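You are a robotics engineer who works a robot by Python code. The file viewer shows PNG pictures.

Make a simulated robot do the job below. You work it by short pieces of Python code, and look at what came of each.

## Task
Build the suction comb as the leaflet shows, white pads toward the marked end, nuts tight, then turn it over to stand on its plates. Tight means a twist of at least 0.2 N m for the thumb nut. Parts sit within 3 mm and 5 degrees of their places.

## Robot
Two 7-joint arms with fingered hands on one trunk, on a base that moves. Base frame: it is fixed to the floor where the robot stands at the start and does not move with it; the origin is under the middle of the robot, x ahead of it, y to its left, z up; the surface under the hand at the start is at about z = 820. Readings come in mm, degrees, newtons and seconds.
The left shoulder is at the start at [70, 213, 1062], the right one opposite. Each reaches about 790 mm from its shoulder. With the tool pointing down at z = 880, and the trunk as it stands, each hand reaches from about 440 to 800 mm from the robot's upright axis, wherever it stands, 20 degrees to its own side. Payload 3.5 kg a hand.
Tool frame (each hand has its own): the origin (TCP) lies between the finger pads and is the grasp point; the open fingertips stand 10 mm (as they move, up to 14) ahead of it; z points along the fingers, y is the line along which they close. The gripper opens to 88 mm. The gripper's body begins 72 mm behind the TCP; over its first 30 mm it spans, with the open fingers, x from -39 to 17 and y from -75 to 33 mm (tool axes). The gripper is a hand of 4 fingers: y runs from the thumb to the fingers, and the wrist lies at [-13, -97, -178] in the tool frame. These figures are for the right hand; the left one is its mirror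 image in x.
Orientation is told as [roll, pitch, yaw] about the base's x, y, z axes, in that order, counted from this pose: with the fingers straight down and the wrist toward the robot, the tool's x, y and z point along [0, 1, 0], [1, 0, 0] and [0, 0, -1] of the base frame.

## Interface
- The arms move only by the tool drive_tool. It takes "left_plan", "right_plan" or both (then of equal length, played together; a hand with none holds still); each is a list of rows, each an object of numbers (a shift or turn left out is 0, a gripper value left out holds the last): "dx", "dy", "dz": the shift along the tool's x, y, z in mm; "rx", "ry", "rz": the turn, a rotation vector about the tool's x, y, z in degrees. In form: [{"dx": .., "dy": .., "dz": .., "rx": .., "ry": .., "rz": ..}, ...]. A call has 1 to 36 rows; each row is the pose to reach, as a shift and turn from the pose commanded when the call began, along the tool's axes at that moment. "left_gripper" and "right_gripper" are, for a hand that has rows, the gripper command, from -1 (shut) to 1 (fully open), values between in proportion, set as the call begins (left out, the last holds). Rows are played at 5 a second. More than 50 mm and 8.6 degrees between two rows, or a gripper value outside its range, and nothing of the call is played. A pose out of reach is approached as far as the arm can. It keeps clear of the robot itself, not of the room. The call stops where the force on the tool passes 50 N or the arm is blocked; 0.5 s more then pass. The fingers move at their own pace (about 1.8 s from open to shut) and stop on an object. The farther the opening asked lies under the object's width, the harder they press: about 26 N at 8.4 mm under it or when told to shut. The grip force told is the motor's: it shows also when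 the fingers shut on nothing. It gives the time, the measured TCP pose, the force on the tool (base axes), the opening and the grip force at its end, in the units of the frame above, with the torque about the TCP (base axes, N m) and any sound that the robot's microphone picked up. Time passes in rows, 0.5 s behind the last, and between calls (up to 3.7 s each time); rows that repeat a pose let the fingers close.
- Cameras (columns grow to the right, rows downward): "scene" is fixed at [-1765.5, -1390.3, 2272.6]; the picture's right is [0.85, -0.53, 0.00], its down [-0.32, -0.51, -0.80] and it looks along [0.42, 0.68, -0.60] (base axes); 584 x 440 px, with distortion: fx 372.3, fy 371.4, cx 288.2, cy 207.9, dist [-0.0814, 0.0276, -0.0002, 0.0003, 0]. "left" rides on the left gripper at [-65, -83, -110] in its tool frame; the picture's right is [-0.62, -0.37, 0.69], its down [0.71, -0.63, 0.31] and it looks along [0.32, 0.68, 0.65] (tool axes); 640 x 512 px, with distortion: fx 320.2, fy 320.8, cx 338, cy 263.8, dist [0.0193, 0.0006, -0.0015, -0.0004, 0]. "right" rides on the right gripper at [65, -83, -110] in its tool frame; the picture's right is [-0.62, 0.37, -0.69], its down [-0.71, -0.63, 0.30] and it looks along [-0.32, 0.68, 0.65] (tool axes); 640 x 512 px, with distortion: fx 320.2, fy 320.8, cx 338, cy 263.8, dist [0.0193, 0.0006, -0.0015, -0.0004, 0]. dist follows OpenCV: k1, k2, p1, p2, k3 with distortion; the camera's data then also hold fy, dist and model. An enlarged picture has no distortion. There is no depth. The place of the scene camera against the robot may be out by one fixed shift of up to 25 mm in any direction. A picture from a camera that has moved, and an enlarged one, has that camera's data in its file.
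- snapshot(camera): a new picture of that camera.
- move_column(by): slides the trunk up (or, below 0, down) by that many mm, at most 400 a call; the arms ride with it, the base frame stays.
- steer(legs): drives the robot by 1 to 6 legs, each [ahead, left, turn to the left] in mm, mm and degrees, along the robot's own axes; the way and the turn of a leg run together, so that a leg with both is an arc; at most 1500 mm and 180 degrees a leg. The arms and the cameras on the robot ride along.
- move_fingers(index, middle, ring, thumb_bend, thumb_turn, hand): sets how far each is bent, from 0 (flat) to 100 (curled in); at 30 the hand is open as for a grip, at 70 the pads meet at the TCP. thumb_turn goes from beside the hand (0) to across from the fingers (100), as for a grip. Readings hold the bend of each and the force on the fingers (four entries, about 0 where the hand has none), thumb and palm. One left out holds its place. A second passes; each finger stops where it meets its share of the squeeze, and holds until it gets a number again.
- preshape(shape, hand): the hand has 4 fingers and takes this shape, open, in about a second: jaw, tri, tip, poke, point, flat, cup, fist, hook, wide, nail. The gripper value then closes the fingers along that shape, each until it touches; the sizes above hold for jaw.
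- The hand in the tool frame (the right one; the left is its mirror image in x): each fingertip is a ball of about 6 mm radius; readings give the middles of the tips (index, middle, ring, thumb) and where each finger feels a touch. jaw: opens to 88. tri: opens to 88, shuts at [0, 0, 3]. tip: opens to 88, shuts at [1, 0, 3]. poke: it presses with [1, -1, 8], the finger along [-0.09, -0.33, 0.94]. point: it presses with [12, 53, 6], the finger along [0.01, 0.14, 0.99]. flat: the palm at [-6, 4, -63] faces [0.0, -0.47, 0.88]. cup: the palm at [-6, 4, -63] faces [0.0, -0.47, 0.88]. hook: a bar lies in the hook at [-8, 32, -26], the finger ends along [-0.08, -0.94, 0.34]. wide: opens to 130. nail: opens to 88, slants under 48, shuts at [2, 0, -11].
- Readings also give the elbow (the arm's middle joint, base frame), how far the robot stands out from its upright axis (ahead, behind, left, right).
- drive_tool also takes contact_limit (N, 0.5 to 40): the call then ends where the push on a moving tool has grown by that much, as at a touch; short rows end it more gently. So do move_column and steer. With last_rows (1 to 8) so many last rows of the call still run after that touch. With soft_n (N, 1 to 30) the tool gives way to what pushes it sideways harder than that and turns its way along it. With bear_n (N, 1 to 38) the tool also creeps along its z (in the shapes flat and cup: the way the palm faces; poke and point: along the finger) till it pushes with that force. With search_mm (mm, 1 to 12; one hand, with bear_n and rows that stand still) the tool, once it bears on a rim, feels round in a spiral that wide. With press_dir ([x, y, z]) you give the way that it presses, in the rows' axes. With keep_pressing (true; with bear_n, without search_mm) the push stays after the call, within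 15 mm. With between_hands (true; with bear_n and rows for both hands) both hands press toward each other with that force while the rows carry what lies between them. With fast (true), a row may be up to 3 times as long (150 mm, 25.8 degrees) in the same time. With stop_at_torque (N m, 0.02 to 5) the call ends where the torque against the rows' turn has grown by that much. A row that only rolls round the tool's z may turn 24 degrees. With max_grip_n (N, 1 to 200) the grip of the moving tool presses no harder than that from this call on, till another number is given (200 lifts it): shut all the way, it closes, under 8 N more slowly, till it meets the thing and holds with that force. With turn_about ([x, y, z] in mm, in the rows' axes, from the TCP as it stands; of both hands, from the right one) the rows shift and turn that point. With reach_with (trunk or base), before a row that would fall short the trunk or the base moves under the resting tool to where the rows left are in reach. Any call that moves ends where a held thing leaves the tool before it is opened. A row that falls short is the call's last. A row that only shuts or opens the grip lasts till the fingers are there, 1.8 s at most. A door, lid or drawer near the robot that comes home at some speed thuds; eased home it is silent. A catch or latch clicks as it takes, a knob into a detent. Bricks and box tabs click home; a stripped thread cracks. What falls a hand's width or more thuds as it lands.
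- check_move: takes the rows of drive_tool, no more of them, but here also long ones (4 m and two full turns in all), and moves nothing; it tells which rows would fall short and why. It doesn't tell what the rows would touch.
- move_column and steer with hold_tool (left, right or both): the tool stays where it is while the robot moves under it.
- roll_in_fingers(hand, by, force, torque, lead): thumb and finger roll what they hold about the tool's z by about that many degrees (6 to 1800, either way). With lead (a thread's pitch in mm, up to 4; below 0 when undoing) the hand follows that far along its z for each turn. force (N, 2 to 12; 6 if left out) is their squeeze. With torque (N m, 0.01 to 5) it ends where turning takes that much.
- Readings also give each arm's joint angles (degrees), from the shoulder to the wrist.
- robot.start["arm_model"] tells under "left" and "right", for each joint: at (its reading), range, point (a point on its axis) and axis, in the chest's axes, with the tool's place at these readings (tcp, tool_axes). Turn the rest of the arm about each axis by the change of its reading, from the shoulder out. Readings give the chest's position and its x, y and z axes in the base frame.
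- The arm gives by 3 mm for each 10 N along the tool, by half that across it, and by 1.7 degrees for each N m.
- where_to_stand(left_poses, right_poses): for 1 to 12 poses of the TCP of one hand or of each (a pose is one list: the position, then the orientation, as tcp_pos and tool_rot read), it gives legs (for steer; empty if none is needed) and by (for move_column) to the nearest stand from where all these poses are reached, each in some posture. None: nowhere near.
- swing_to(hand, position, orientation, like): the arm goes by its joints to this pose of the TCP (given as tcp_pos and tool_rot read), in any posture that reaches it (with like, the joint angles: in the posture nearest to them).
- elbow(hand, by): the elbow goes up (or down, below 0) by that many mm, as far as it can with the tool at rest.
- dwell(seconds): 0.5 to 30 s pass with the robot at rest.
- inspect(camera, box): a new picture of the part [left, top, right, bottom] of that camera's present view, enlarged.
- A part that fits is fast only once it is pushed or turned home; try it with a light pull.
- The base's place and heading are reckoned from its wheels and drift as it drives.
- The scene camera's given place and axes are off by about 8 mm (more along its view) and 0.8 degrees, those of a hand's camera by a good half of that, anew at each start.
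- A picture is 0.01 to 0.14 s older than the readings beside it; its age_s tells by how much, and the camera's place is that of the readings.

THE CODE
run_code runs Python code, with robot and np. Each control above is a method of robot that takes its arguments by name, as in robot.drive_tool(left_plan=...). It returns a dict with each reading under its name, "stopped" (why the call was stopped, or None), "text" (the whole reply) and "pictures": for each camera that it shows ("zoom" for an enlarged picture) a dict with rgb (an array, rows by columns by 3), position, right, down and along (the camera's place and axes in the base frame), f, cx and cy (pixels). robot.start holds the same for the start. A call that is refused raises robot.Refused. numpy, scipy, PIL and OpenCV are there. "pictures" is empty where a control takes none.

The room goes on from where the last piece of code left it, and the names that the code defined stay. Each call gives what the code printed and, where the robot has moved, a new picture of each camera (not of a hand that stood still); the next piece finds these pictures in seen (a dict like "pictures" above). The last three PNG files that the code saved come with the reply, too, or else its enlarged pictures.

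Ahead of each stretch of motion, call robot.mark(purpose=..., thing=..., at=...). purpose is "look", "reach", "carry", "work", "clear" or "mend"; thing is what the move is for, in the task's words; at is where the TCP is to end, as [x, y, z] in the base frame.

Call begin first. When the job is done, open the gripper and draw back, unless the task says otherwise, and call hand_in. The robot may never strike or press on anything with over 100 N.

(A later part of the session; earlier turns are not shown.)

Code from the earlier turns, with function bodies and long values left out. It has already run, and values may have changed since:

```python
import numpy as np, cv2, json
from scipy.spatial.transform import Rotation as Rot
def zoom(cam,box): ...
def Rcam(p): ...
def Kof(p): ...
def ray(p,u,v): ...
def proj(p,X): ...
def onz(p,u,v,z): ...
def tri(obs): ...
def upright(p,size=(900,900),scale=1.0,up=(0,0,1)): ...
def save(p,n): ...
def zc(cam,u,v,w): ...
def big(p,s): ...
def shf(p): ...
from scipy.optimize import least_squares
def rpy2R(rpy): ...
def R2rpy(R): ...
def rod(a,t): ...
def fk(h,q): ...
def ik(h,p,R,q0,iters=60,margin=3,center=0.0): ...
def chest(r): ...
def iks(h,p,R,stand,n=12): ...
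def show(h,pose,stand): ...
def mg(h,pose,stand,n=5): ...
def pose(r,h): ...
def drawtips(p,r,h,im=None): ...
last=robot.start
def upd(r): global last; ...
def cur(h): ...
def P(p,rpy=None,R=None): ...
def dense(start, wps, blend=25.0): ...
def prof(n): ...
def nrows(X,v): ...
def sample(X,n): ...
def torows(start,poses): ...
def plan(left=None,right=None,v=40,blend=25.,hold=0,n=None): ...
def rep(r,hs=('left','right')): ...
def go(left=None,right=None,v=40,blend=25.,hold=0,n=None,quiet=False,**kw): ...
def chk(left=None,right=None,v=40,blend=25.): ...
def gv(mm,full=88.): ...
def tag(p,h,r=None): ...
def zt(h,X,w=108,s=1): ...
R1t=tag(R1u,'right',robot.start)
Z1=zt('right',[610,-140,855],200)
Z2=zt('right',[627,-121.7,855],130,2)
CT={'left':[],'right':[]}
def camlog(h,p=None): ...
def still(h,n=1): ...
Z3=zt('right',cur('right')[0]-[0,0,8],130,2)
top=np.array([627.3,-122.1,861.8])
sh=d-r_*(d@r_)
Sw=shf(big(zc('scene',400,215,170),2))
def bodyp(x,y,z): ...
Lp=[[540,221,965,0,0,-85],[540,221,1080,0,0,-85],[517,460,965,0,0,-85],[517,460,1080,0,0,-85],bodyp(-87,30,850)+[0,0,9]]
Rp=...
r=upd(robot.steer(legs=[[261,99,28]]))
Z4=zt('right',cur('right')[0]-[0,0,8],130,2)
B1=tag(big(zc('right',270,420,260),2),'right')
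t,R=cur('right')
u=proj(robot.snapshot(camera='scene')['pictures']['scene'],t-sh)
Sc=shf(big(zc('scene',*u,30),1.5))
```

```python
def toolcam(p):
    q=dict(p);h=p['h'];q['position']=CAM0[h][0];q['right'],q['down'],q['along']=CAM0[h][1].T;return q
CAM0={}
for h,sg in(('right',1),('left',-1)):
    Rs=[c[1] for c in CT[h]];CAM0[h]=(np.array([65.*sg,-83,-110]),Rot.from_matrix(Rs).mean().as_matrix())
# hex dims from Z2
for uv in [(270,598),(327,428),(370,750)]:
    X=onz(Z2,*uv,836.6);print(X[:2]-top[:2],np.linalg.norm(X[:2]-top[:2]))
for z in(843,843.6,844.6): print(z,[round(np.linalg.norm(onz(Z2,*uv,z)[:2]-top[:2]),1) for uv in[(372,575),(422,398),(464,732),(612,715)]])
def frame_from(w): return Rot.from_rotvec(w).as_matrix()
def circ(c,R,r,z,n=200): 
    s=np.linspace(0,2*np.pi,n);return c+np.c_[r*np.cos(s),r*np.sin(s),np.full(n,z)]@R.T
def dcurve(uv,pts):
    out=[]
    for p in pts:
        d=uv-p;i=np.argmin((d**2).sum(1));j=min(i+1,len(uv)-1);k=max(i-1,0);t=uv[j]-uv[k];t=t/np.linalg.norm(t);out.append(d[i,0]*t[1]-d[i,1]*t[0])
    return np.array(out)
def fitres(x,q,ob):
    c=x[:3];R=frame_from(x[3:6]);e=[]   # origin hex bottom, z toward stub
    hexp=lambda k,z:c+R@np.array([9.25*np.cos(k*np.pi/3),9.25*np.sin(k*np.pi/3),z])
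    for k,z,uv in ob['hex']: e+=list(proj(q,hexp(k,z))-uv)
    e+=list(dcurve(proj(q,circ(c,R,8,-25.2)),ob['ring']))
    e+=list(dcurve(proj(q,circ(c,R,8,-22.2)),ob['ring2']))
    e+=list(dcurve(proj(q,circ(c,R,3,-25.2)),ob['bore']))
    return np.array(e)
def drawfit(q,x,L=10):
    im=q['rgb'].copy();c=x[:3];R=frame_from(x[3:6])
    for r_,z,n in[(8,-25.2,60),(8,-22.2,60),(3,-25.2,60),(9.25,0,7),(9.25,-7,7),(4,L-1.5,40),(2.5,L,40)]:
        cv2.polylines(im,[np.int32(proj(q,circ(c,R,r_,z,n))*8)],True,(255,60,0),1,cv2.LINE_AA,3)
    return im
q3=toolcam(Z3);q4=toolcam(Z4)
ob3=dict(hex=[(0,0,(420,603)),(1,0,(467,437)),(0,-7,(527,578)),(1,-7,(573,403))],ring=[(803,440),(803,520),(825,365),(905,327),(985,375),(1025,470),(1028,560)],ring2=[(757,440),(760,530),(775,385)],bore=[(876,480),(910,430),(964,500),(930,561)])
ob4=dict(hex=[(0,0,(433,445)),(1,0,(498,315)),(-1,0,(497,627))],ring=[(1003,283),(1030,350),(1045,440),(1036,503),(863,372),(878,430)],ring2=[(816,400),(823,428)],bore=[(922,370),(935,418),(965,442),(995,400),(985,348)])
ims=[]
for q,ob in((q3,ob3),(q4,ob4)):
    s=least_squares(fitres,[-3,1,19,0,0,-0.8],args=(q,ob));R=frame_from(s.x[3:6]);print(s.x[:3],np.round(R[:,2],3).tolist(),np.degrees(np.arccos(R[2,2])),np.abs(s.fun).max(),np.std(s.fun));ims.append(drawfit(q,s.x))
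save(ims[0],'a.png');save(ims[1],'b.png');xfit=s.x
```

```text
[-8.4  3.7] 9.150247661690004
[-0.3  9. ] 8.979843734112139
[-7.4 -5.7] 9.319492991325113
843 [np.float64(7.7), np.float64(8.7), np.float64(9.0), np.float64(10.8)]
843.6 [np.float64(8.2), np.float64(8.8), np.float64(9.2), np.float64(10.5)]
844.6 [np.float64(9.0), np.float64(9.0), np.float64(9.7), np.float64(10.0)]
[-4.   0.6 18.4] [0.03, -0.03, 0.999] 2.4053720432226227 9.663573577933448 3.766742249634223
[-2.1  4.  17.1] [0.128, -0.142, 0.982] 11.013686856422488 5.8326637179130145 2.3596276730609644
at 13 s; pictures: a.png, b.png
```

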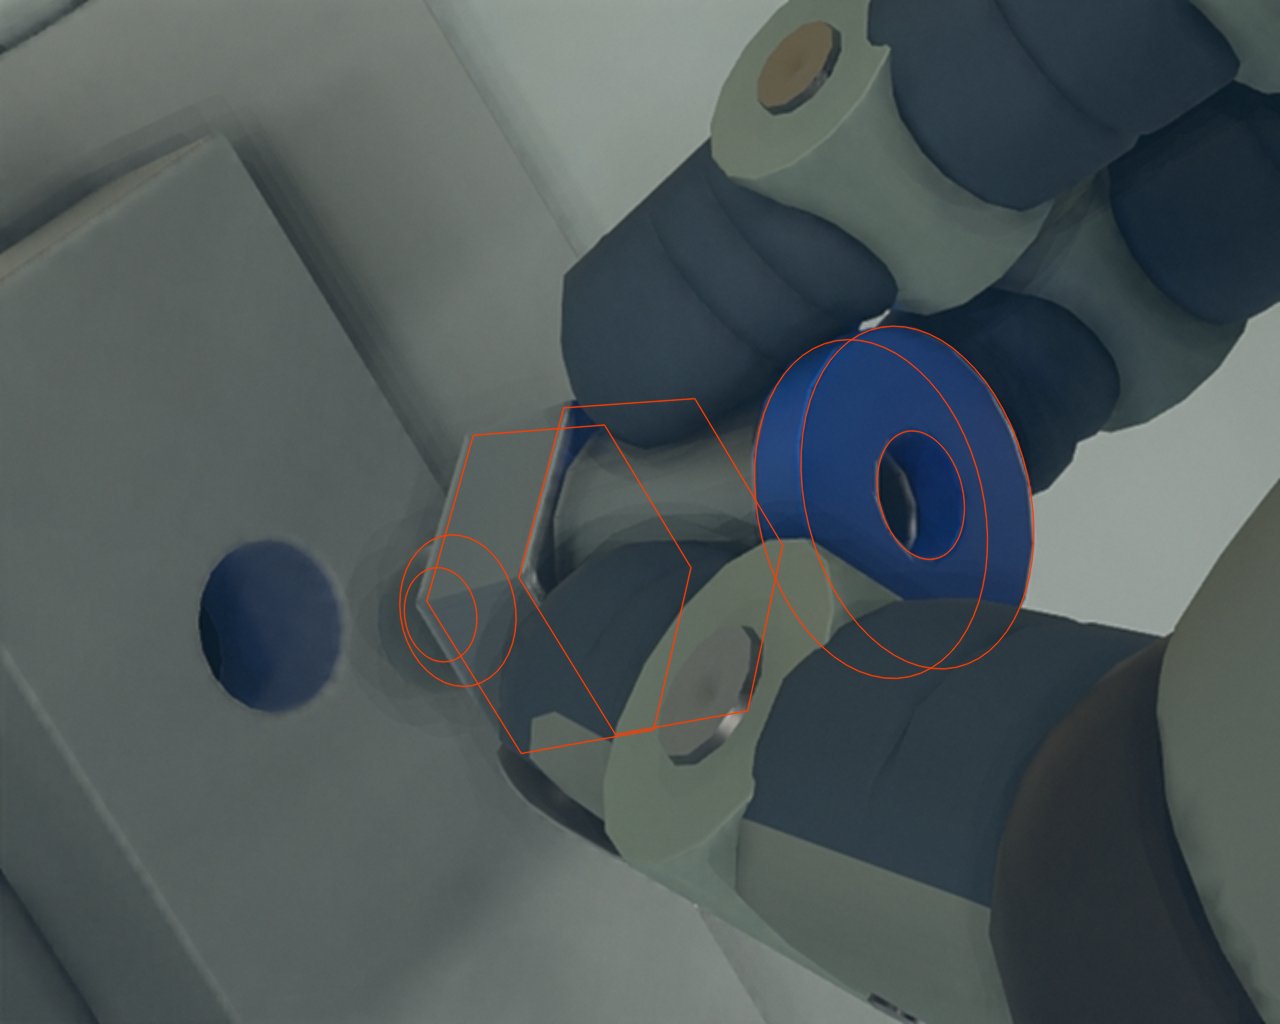

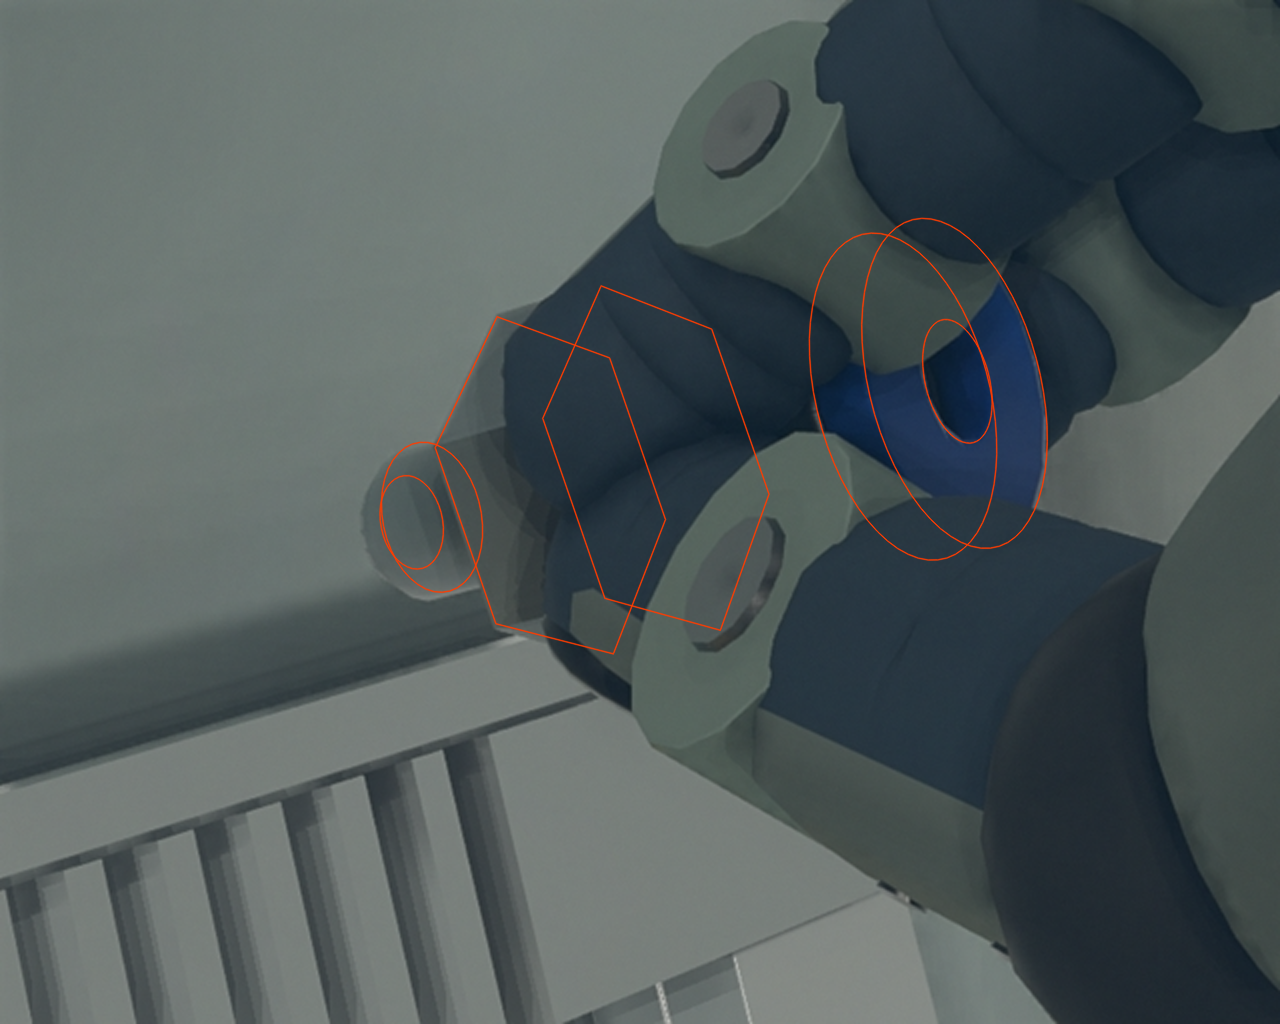

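```python
hF=onz(B1,1022,557,842);print('holeF',hF,'tableback',onz(B1,1200,850,820),onz(B1,1150,600,820))
print('wall foot',onz(tag(robot.snapshot(camera='right')['pictures']['right'],'right'),378,417,820))
def align(R,a_tool,a_world):
    a=R@a_tool;w=np.cross(a,a_world);s=np.linalg.norm(w);return Rot.from_rotvec(w/s*np.arctan2(s,a@a_world)).as_matrix()@R if s>1e-9 else R
fa=frame_from(xfit[3:6])[:,2];ftip=xfit[:3]+12*fa
Rf=align(rpy2R([0,0,25]),fa,np.array([0,0,-1.]));print(R2rpy(Rf))
tgt=hF+[0,0,25]-Rf@ftip;print(tgt)
chk(right=[(tgt,Rf)])
r=go(right=[(tgt,Rf)],v=35);print(r['right_fingertips'])
Z5=zt('right',cur('right')[0]-[0,0,20],150,2);save(drawfit(toolcam(Z5),xfit,12),'a.png')
B2=tag(big(zc('right',180,330,360),2),'right');save(B2,'b.png')
```

```text
holeF [975.1 275.3 842. ] tableback [1040.   200.6  820. ] [1036.8  253.1  820. ]
wall foot [1046.6  259.5  820. ]
[-7.4 -8.1 25.5]
[967.5 276.5 895. ]
rows 7
every row is in reach
right fingertips at the last pose, as now bent (base frame): [[966.0, 283.0, 892.0], [986.0, 273.0, 893.0], [962.0, 259.0, 951.0], [965.0, 275.0, 894.0]]
t 14.6 stopped: None {}
  right [967.4, 277.2, 894.5] [-7.4, -8.1, 25.6] F [0.3, 0.5, -0.2] T [0.04, 0.0, 0.0] op 4.4 gf 14.0 q [108, 12, 24, 62, 22, 3, -25]
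[[5.8, 1.1, 1.8], [-10.8, 15.3, 5.1], [-20.9, -3.7, -54.7], [-1.0, -3.0, 1.4]]
at 15 s; pictures: scene, right, a.png, b.png
```

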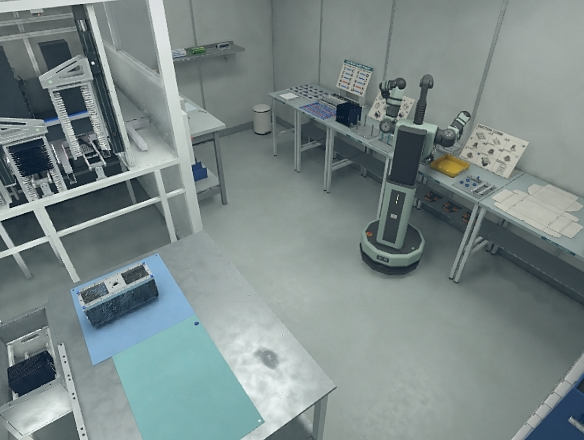

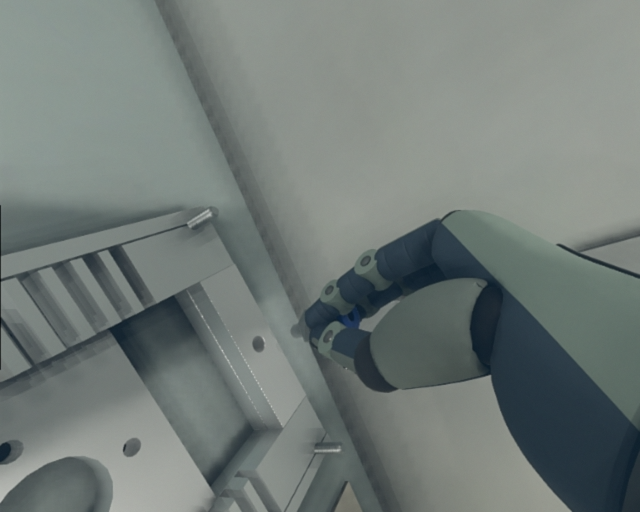

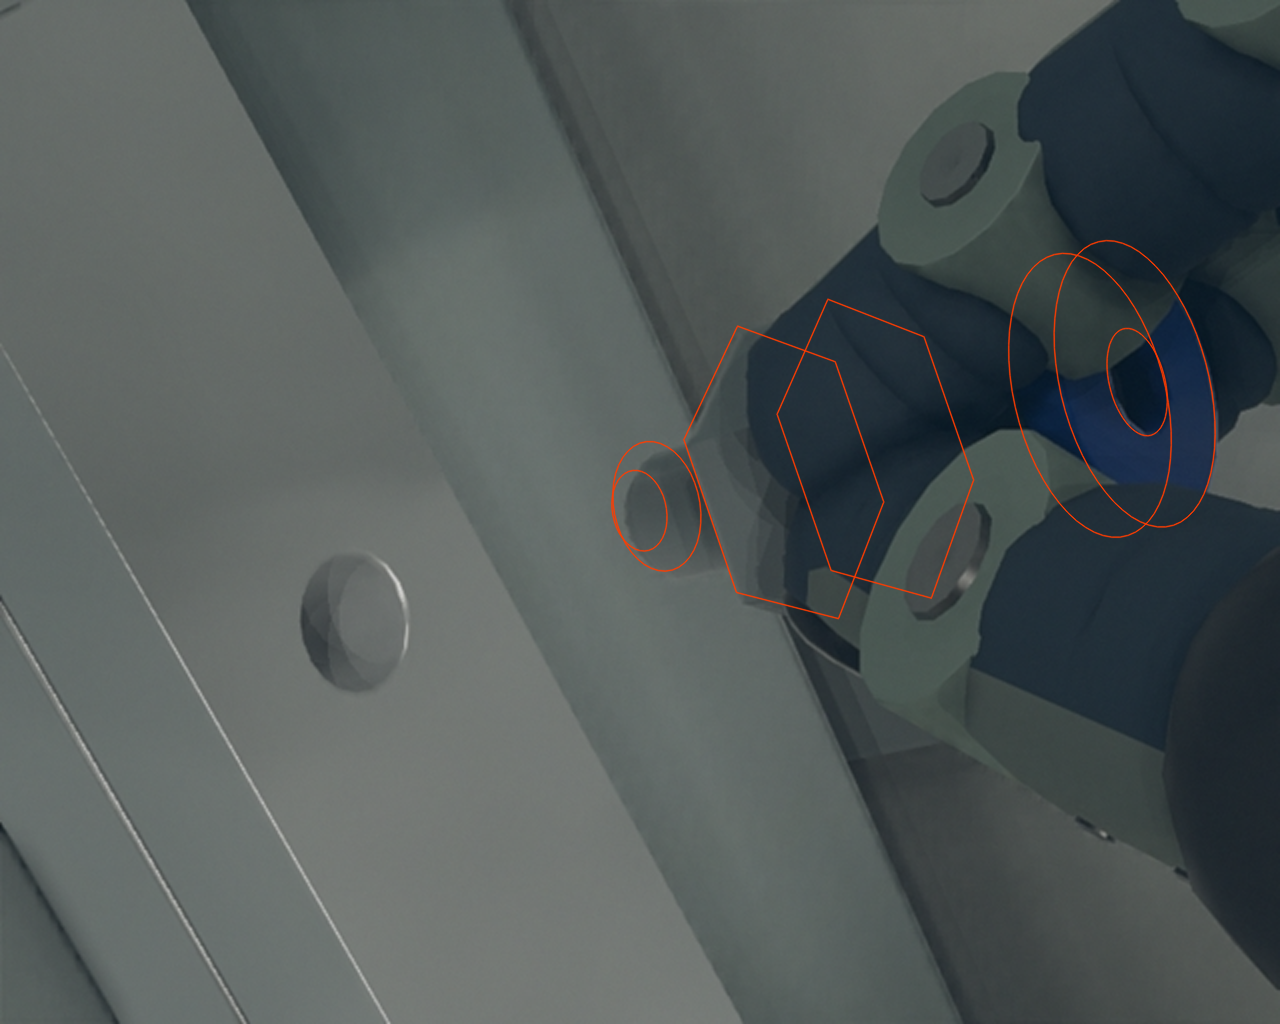

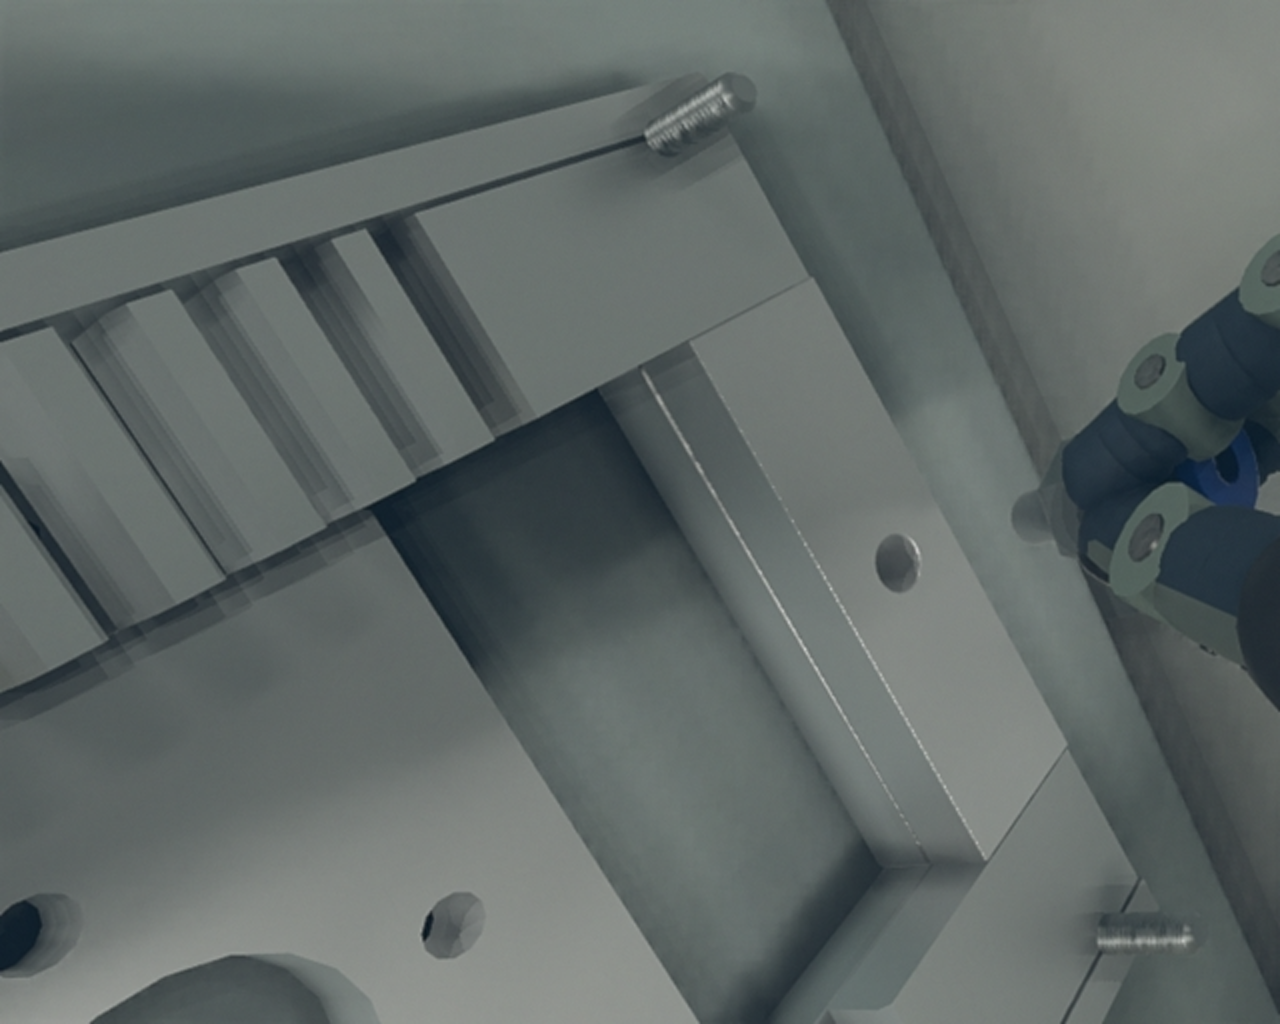

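```python
camlog('right')
prs={'holeF':((1022,557),(898,563)),'h4':((721,708),(453,925)),'h1':((566,617),(35,935)),'seamFL_in':((922,350),(690,342)),'seamFL_out':((1005,318),(811,277)),'seamFR_in':((1037,827),(987,860)),'seamFR_out':((1118,769),(1068,746)),
'slot12far_in':((828,380),(537,418)),'slot12far_out':((797,237),(415,213)),'slot12near_out':((777,246),(367,229)),'slot12near_in':((808,395),(494,438)),'studFRtop':((1191,963),(1197,937)),'winFLbot':((845,383),(598,390))}
for k,(a,b) in prs.items():
    X,e=tri([(B1,*a),(B2,*b)]);print(k,X,np.round(e,2))
print(tri([(B1,1022,557),(Z5,356,622)]), np.linalg.norm(onz(Z5,356,551,843)-onz(Z5,358,692,843)))
```

```text
holeF [956.4 278.6 861.1] [0.8 0.8]
h4 [902.3 266.2 838.8] [0.8 0.8]
h1 [875.5 286.1 836.4] [1. 1.]
seamFL_in [954.7 317.3 841.8] [0.8 0.8]
seamFL_out [979.6 321.  842. ] [0.3 0.3]
seamFR_in [955.  234.7 856.8] [0.5 0.5]
seamFR_out [979.3 237.1 855.7] [0.2 0.2]
slot12far_in [931.4 314.5 839.9] [1.2 1.2]
slot12far_out [925.7 341.7 842.4] [0.8 0.8]
slot12near_out [918.9 340.3 844.7] [0.9 0.9]
slot12near_in [922.7 313.2 844.6] [0.7 0.7]
studFRtop [970.4 211.  874. ] [0. 0.]
winFLbot [946.3 314.4 828.6] [0.9 0.9]
(array([957.3, 278.4, 860.3]), [0.8354611605579921, 0.8354611605579916]) 9.144693718190085
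at 15 s; pictures: none, as the robot has not moved
```

```python
for z in (840,842,844):
    print(z)
    for k in ['holeF','seamFL_in','seamFL_out','seamFR_in','seamFR_out','slot12far_in','slot12far_out','slot12near_out','slot12near_in']:
        a,b=prs[k];print('  ',k,onz(B1,*a,z)[:2],onz(B2,*b,z)[:2],(onz(B1,*a,z)-onz(B2,*b,z))[:2])
print(CT['right'])
```

```text
840
   holeF [977.  274.9] [975.7 273. ] [1.3 1.9]
   seamFL_in [957.1 317.7] [955.3 316.8] [1.7 0.9]
   seamFL_out [982.1 321.1] [981.1 321.1] [ 1. -0.]
   seamFR_in [970.8 228.3] [970.  224.9] [0.8 3.4]
   seamFR_out [995.8 231.1] [996.  228.6] [-0.2  2.6]
   slot12far_in [932.  315.5] [930.7 313.4] [1.4 2. ]
   slot12far_out [928.3 342.4] [926.4 341.7] [1.9 0.7]
   slot12near_out [923.3 341.2] [920.6 340.7] [2.7 0.5]
   slot12near_in [926.8 313.5] [924.9 312.8] [2.  0.7]
842
   holeF [975.1 275.3] [973.9 273.5] [1.1 1.9]
   seamFL_in [955.2 317.8] [953.8 316.7] [1.4 1.1]
   seamFL_out [980.1 321.1] [979.2 320.9] [0.8 0.2]
   seamFR_in [968.9 229.1] [968.3 226. ] [0.6 3.1]
   seamFR_out [993.7 231.9] [993.9 229.6] [-0.2  2.3]
   slot12far_in [930.4 315.6] [929.5 313.3] [0.9 2.3]
   slot12far_out [926.7 342.3] [925.3 341.2] [1.4 1.1]
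   slot12near_out [921.7 341. ] [919.6 340.2] [2.1 0.8]
   slot12near_in [925.2 313.7] [923.8 312.7] [1.4 1. ]
844
   holeF [973.1 275.8] [972.1 273.9] [0.9 1.8]
   seamFL_in [953.4 317.9] [952.3 316.5] [1.1 1.4]
   seamFL_out [978.  321.2] [977.4 320.7] [0.6 0.5]
   seamFR_in [966.9 229.9] [966.6 227.2] [0.3 2.8]
   seamFR_out [991.5 232.7] [991.8 230.7] [-0.3  2. ]
   slot12far_in [928.8 315.7] [928.3 313.2] [0.4 2.5]
   slot12far_out [925.1 342.2] [924.2 340.7] [0.9 1.5]
   slot12near_out [920.1 340.9] [918.5 339.7] [1.6 1.2]
   slot12near_in [923.6 313.8] [922.7 312.6] [0.9 1.2]
[(array([  65.2,  -83.6, -109.4]), array([[-0.6, -0.7, -0.3],
       [ 0.4, -0.6,  0.7],
       [-0.7,  0.3,  0.7]])), (array([  66.5,  -82.1, -108.8]), array([[-0.6, -0.7, -0.3],
       [ 0.4, -0.6,  0.7],
       [-0.7,  0.3,  0.7]])), (array([  63.7,  -82.8, -110.2]), array([[-0.6, -0.7, -0.3],
       [ 0.4, -0.6,  0.7],
       [-0.7,  0.3,  0.7]]))]
at 15 s; pictures: none, as the robot has not moved
```

```python
for h,sg in(('right',1),('left',-1)):
    pass
def mountavg(zs):
    return Rot.from_matrix([z['tR'].T@Rcam(z) for z in zs]).mean().as_matrix()
Rr=mountavg([R1t,Z1,Z2,Z3,Z4,Z5]);CAM0['right']=(np.array([65.,-83,-110]),Rr)
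Mx=np.diag([-1,1,1.]);CAM0['left']=(np.array([-65.,-83,-110]),Mx@Rr@np.diag([-1,1,1.]))
print(np.round(Rr,4).tolist(),np.round(CAM0['left'][1],4).tolist())
CAM=dict(CAM0)
def cal(p):
    q=dict(p);c,Rc=CAM[p['h']];q['position']=p['tp']+p['tR']@c;q['right'],q['down'],q['along']=(p['tR']@Rc).T;return q
for z in (840,842,844):
    print(z,[ (onz(cal(B1),*prs[k][0],z)-onz(cal(B2),*prs[k][1],z))[:2].round(1).tolist() for k in ['holeF','seamFL_in','seamFL_out','seamFR_in','seamFR_out','slot12far_in','slot12far_out']])
hF=onz(cal(Z5),356,622,842);t,R=cur('right')
ftip=xfit[:3]+11.3*fa+np.array([-0.3,-0.2,0])
print(hF,t+R@ftip)
tgt=hF-R@ftip
robot.mark(purpose='carry',thing='first fitting',at=list(tgt-[0,0,11]))
r=go(right=[(tgt+[0,0,6],R)],v=12)
Z6=zt('right',cur('right')[0]-[0,0,20],120,2);save(Z6,'a.png')
```

```text
[[-0.7346, -0.5634, -0.378], [0.2271, -0.7292, 0.6455], [-0.6394, 0.3884, 0.6636]] [[-0.7346, 0.5634, 0.378], [-0.2271, -0.7292, 0.6455], [0.6394, 0.3884, 0.6636]]
840 [[-25.0, -14.9], [-24.2, -17.7], [-27.6, -18.8], [-24.3, -13.7], [-26.4, -14.2], [-22.1, -16.3], [-21.7, -19.9]]
842 [[-25.0, -14.8], [-24.2, -17.3], [-27.4, -18.4], [-24.4, -13.9], [-26.4, -14.4], [-22.4, -15.9], [-22.0, -19.3]]
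844 [[-25.0, -14.8], [-24.3, -17.0], [-27.3, -18.0], [-24.5, -14.1], [-26.3, -14.6], [-22.6, -15.6], [-22.2, -18.7]]
[964.  274.7 842. ] [974.9 275.7 867.3]
t 15.4 stopped: None {}
  right [957.3, 276.0, 874.7] [-7.5, -8.3, 25.7] F [-0.1, 0.3, -0.8] T [-0.02, 0.01, 0.0] op 4.8 gf 14.1 q [107, 13, 23, 65, 22, 6, -24]
at 15 s; pictures: scene, right, a.png
```

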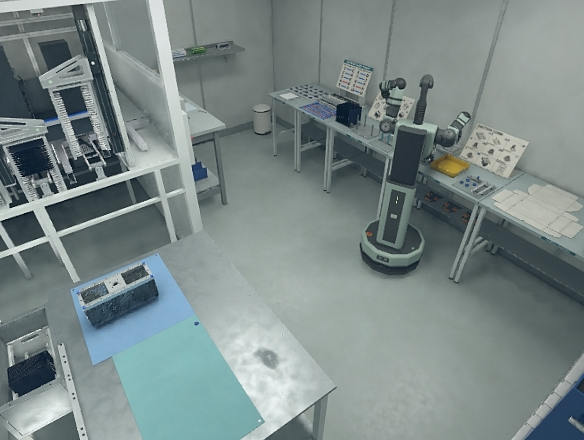

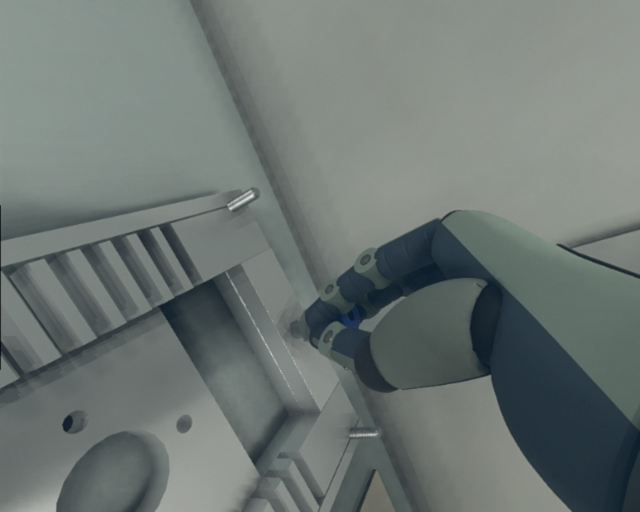

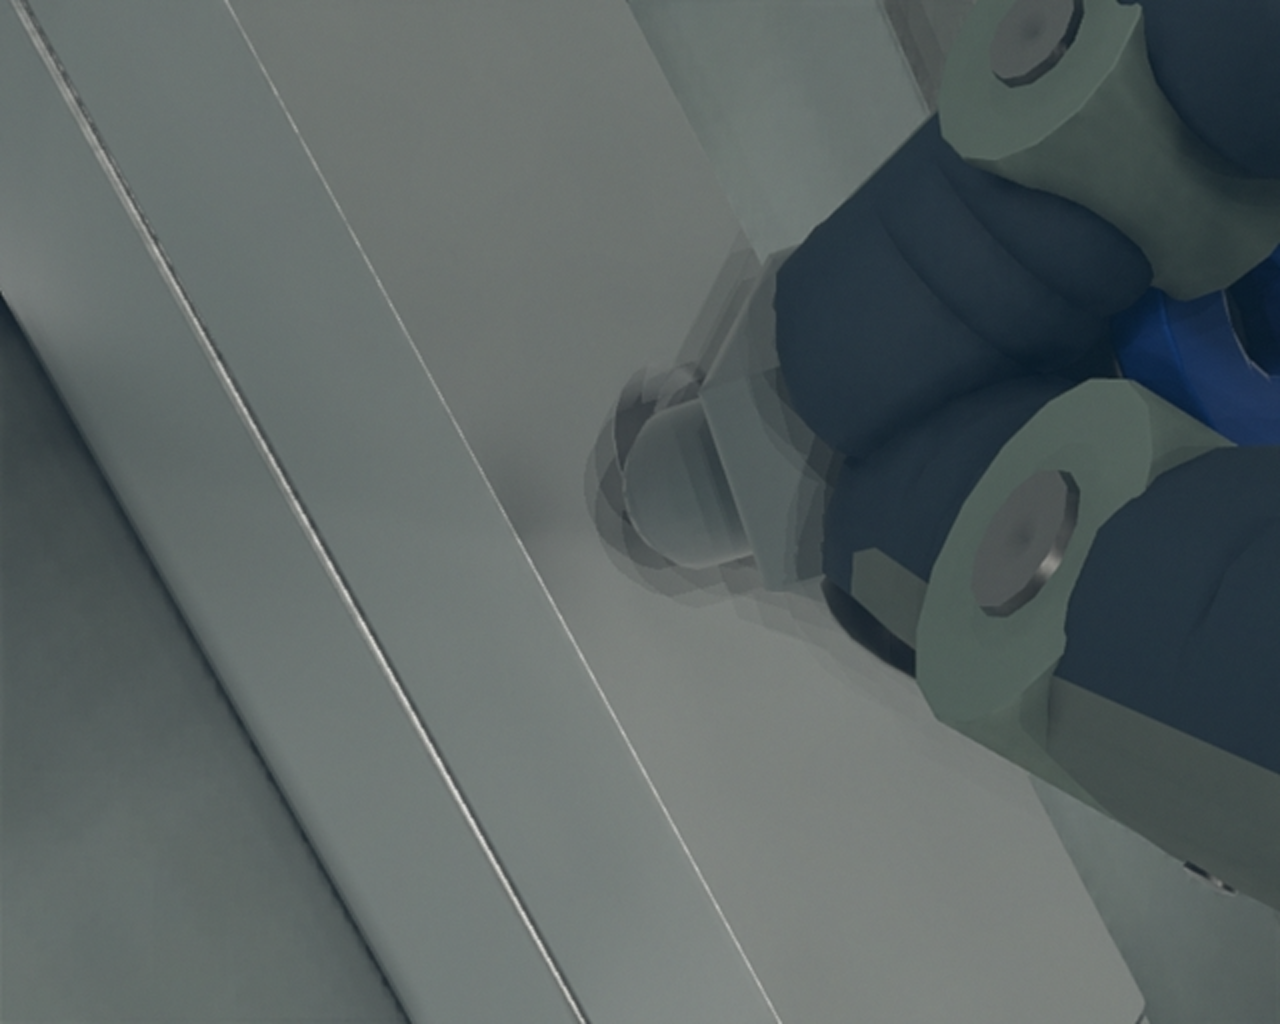

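```python
Rr=mountavg([Z1,Z2,Z3,Z4,Z5,Z6]);CAM0['right']=(np.array([65.,-83,-110]),Rr)
CAM0['left']=(np.array([-65.,-83,-110]),Mx@Rr@np.diag([-1,1,1.]));CAM=dict(CAM0)
print(np.round(Rr,4).tolist(),np.round(CAM0['left'][1],4).tolist())
for z in (840,842,844):
    print(z,[ (onz(cal(B1),*prs[k][0],z)-onz(cal(B2),*prs[k][1],z))[:2].round(1).tolist() for k in ['holeF','seamFL_in','seamFL_out','seamFR_in','seamFR_out','slot12far_in','slot12far_out']])
    print('   ',onz(cal(Z5),356,622,z),onz(cal(Z6),672,452,z))
B3=tag(big(zc('right',220,340,360),2),'right');save(B3,'b.png')
```

```text
[[-0.6195, -0.7148, -0.3244], [0.3673, -0.6292, 0.685], [-0.6938, 0.3052, 0.6523]] [[-0.6195, 0.7148, 0.3244], [-0.3673, -0.6292, 0.685], [0.6938, 0.3052, 0.6523]]
840 [[3.9, -0.3], [4.2, -1.0], [3.7, -1.9], [3.2, 1.0], [2.5, 0.2], [3.7, 0.1], [4.2, -1.1]]
    [974.6 273.7 840. ] [975.6 273.4 840. ]
842 [[3.7, -0.3], [3.9, -0.8], [3.5, -1.6], [3.0, 0.6], [2.4, -0.1], [3.2, 0.3], [3.7, -0.7]]
    [972.8 274.2 842. ] [973.3 273.9 842. ]
844 [[3.5, -0.4], [3.6, -0.5], [3.3, -1.3], [2.8, 0.3], [2.3, -0.5], [2.7, 0.5], [3.2, -0.3]]
    [971.  274.7 844. ] [971.1 274.4 844. ]
at 15 s; pictures: b.png
```

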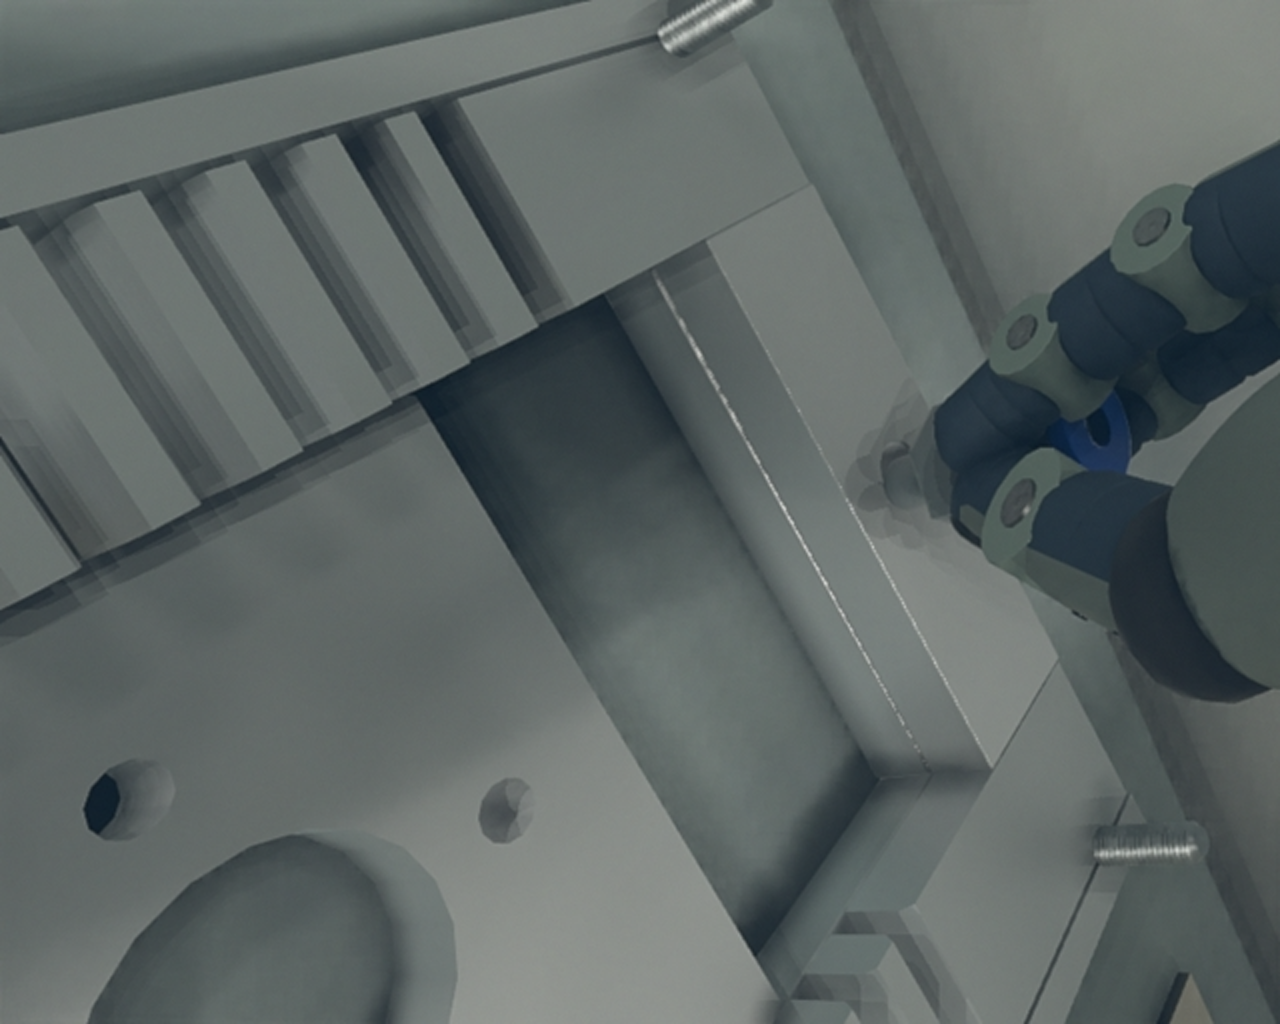

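```python
for i in range(2):
    s=robot.snapshot(camera='right');print(s.keys());print(s['text'][:300]);p=s['pictures']['right'];print(p['position'],p['age_s'])
z=robot.inspect(camera='right',box=[0,0,200,160]);print(z.keys(),z['pictures']['zoom']['position'],Z6['position'],B3['position'])
print(seen['right']['position'])
for k,b in [('seamFL_in',(707,240)),('seamFL_out',(810,185)),('slot12far_in',(572,307)),('slot12far_out',(456,100)),('slot12near_out',(414,112)),('seamFR_in',(991,768)),('h4',(507,810)),('h1',(129,799))]:
    print(k,tri([(cal(B2),*prs[k][1]),(cal(B3),*b)]))
```

```text
dict_keys(['stopped', 'text', 'taken', 'pictures'])
taken
[837.6 305.6 963. ] 0.02
dict_keys(['stopped', 'text', 'taken', 'pictures'])
taken
[837.6 305.6 963. ] 0.02
dict_keys(['stopped', 'text', '3.25 times; it has an f, cx and cy of its own', 'pictures']) [837.6 305.6 963. ] [837.6 305.6 963. ] [837.6 305.6 963. ]
[837.6 305.6 963. ]
seamFL_in (array([949.1, 317. , 846.8]), [0.01894373662513988, 0.018943736625046])
seamFL_out (array([975.4, 321.1, 844.8]), [0.12732372407020298, 0.12732372407014161])
slot12far_in (array([926.7, 313.9, 845. ]), [0.007144676808229408, 0.007144676808192393])
slot12far_out (array([922.8, 341. , 844.8]), [0.17967451683594704, 0.17967451683594082])
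slot12near_out (array([917. , 340. , 845.2]), [0.12780507152453996, 0.12780507152459786])
seamFR_in (array([964. , 229. , 845.4]), [0.11515709210231896, 0.11515709210223321])
h4 (array([902.1, 265.9, 836.9]), [0.05676410042336305, 0.05676410042334807])
h1 (array([874.5, 286.2, 836.7]), [0.0609379177272632, 0.0609379177271239])
at 15 s; pictures: 081_zoom.png
```

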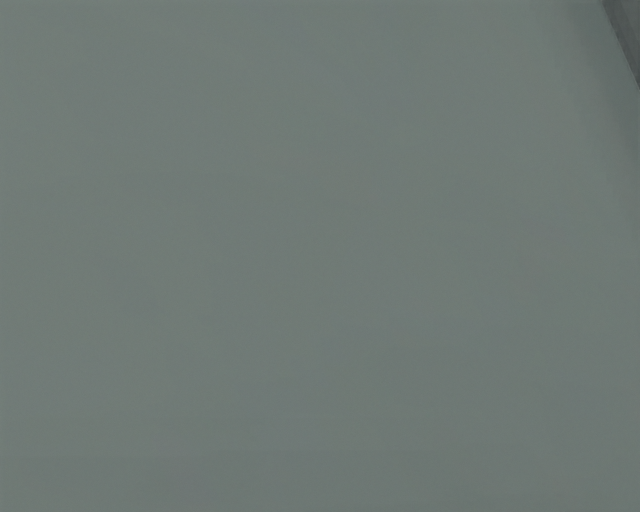

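```python
hF=np.array([971.5,274.4,843.5]);t,R=cur('right');print(t+R@ftip)
tgt=hF-R@ftip
r=go(right=[(tgt+[0,0,4.5],R),(tgt-[0,0,13],R)],v=4,blend=2,contact_limit=5)
print(cur('right')[0]+cur('right')[1]@ftip,r['right_fingertips'])
Z7=zt('right',cur('right')[0]-[0,0,15],130,2);save(Z7,'a.png')
```

```text
[964.9 274.5 847.5]
t 17.3 stopped: stopped in row 7 (right hand): the force on the tool changed by as much as was asked; the commanded pose now lies on the row's line, as far along as the tool got {}
  right [963.6, 275.3, 871.3] [-7.6, -8.3, 25.7] F [1.2, 0.0, -0.1] T [-0.02, -0.03, -0.01] op 4.9 gf 20.1 q [106, 12, 23, 62, 21, 5, -24]
[971.2 273.8 844.1] [[6.9, 1.8, 2.0], [-10.7, 14.0, 5.4], [-20.9, -3.7, -54.7], [-0.3, -2.6, -0.1]]
at 17 s; pictures: scene, right, a.png
```

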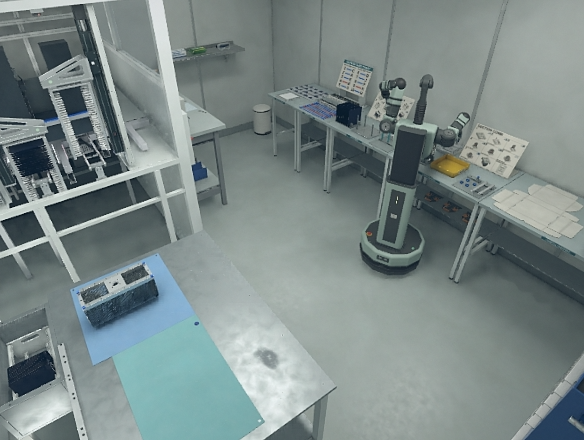

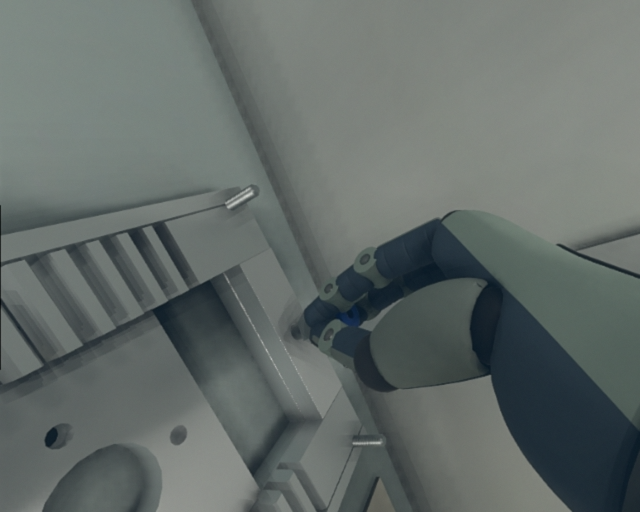

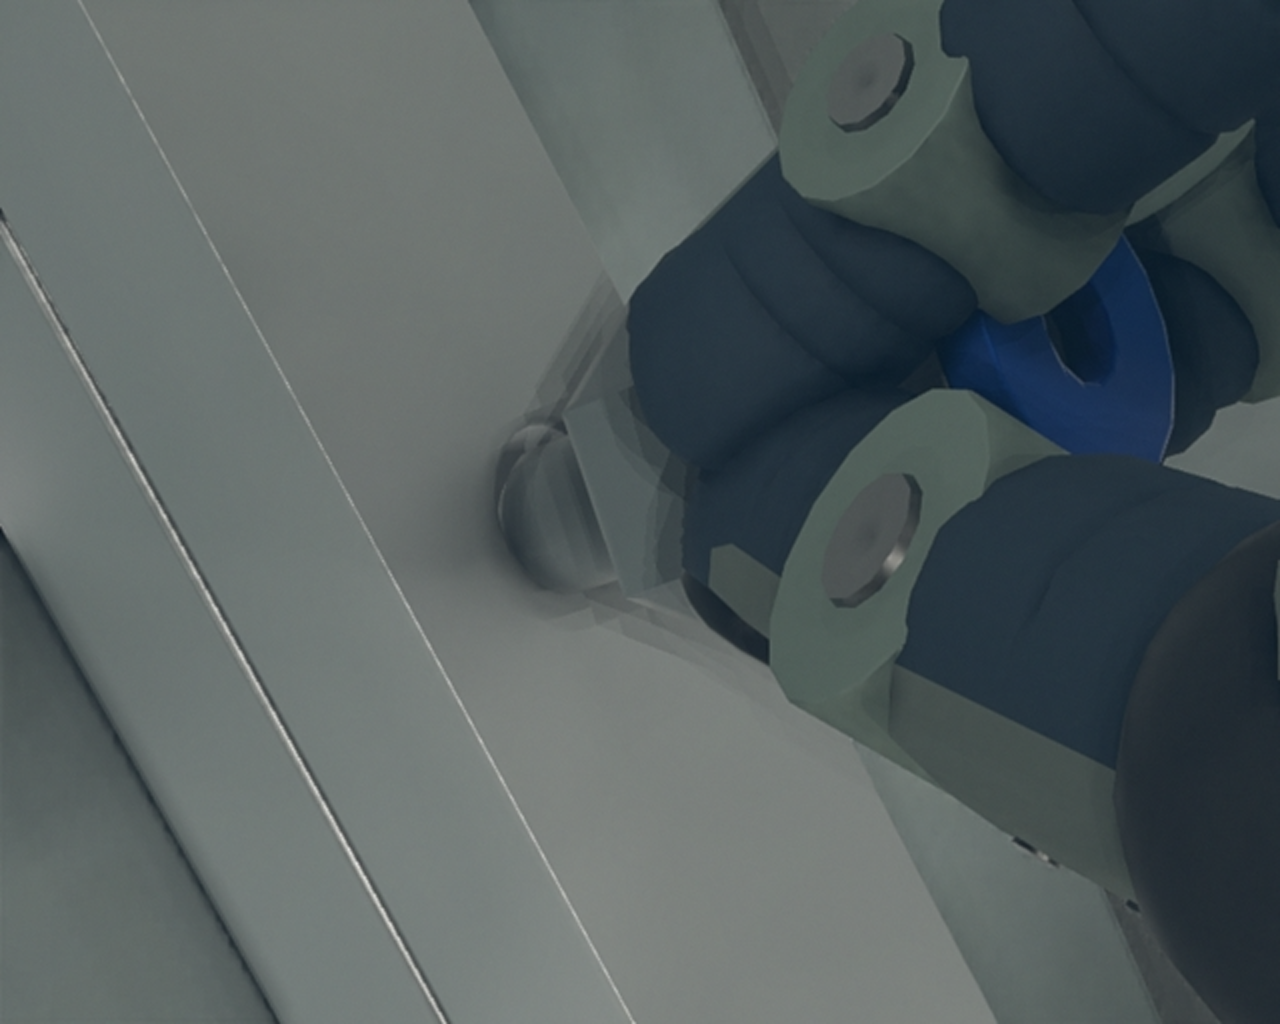

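```python
t,R=cur('right')
robot.mark(purpose='work',thing='first fitting',at=list(t-[0,0,10]))
pd=[float(x) for x in R.T@np.array([0,0,-1.])]
r=upd(robot.drive_tool(**still('right',5),bear_n=14,search_mm=2,press_dir=pd));rep(r,['right'])
print(cur('right')[0]+cur('right')[1]@ftip,r['right_fingertips'])
Z8=zt('right',cur('right')[0]-[0,0,15],130,2);save(Z8,'a.png')
```

```text
t 20.2 stopped: stopped in row 5 (right hand): it sank and bears again, or is held from two sides; the commanded pose is now the measured one {}
  right [965.1, 273.5, 858.7] [-8.6, -10.8, 26.8] F [-5.0, -6.4, 3.9] T [-0.05, -0.1, -0.02] op 3.6 gf 20.0 q [104, 12, 22, 63, 18, 10, -25]
[974.  272.2 831.9] [[5.6, -3.7, -0.7], [-10.7, 12.0, 4.0], [-20.9, -3.7, -54.7], [-2.4, -1.9, 0.0]]
at 20 s; pictures: scene, right, a.png
```

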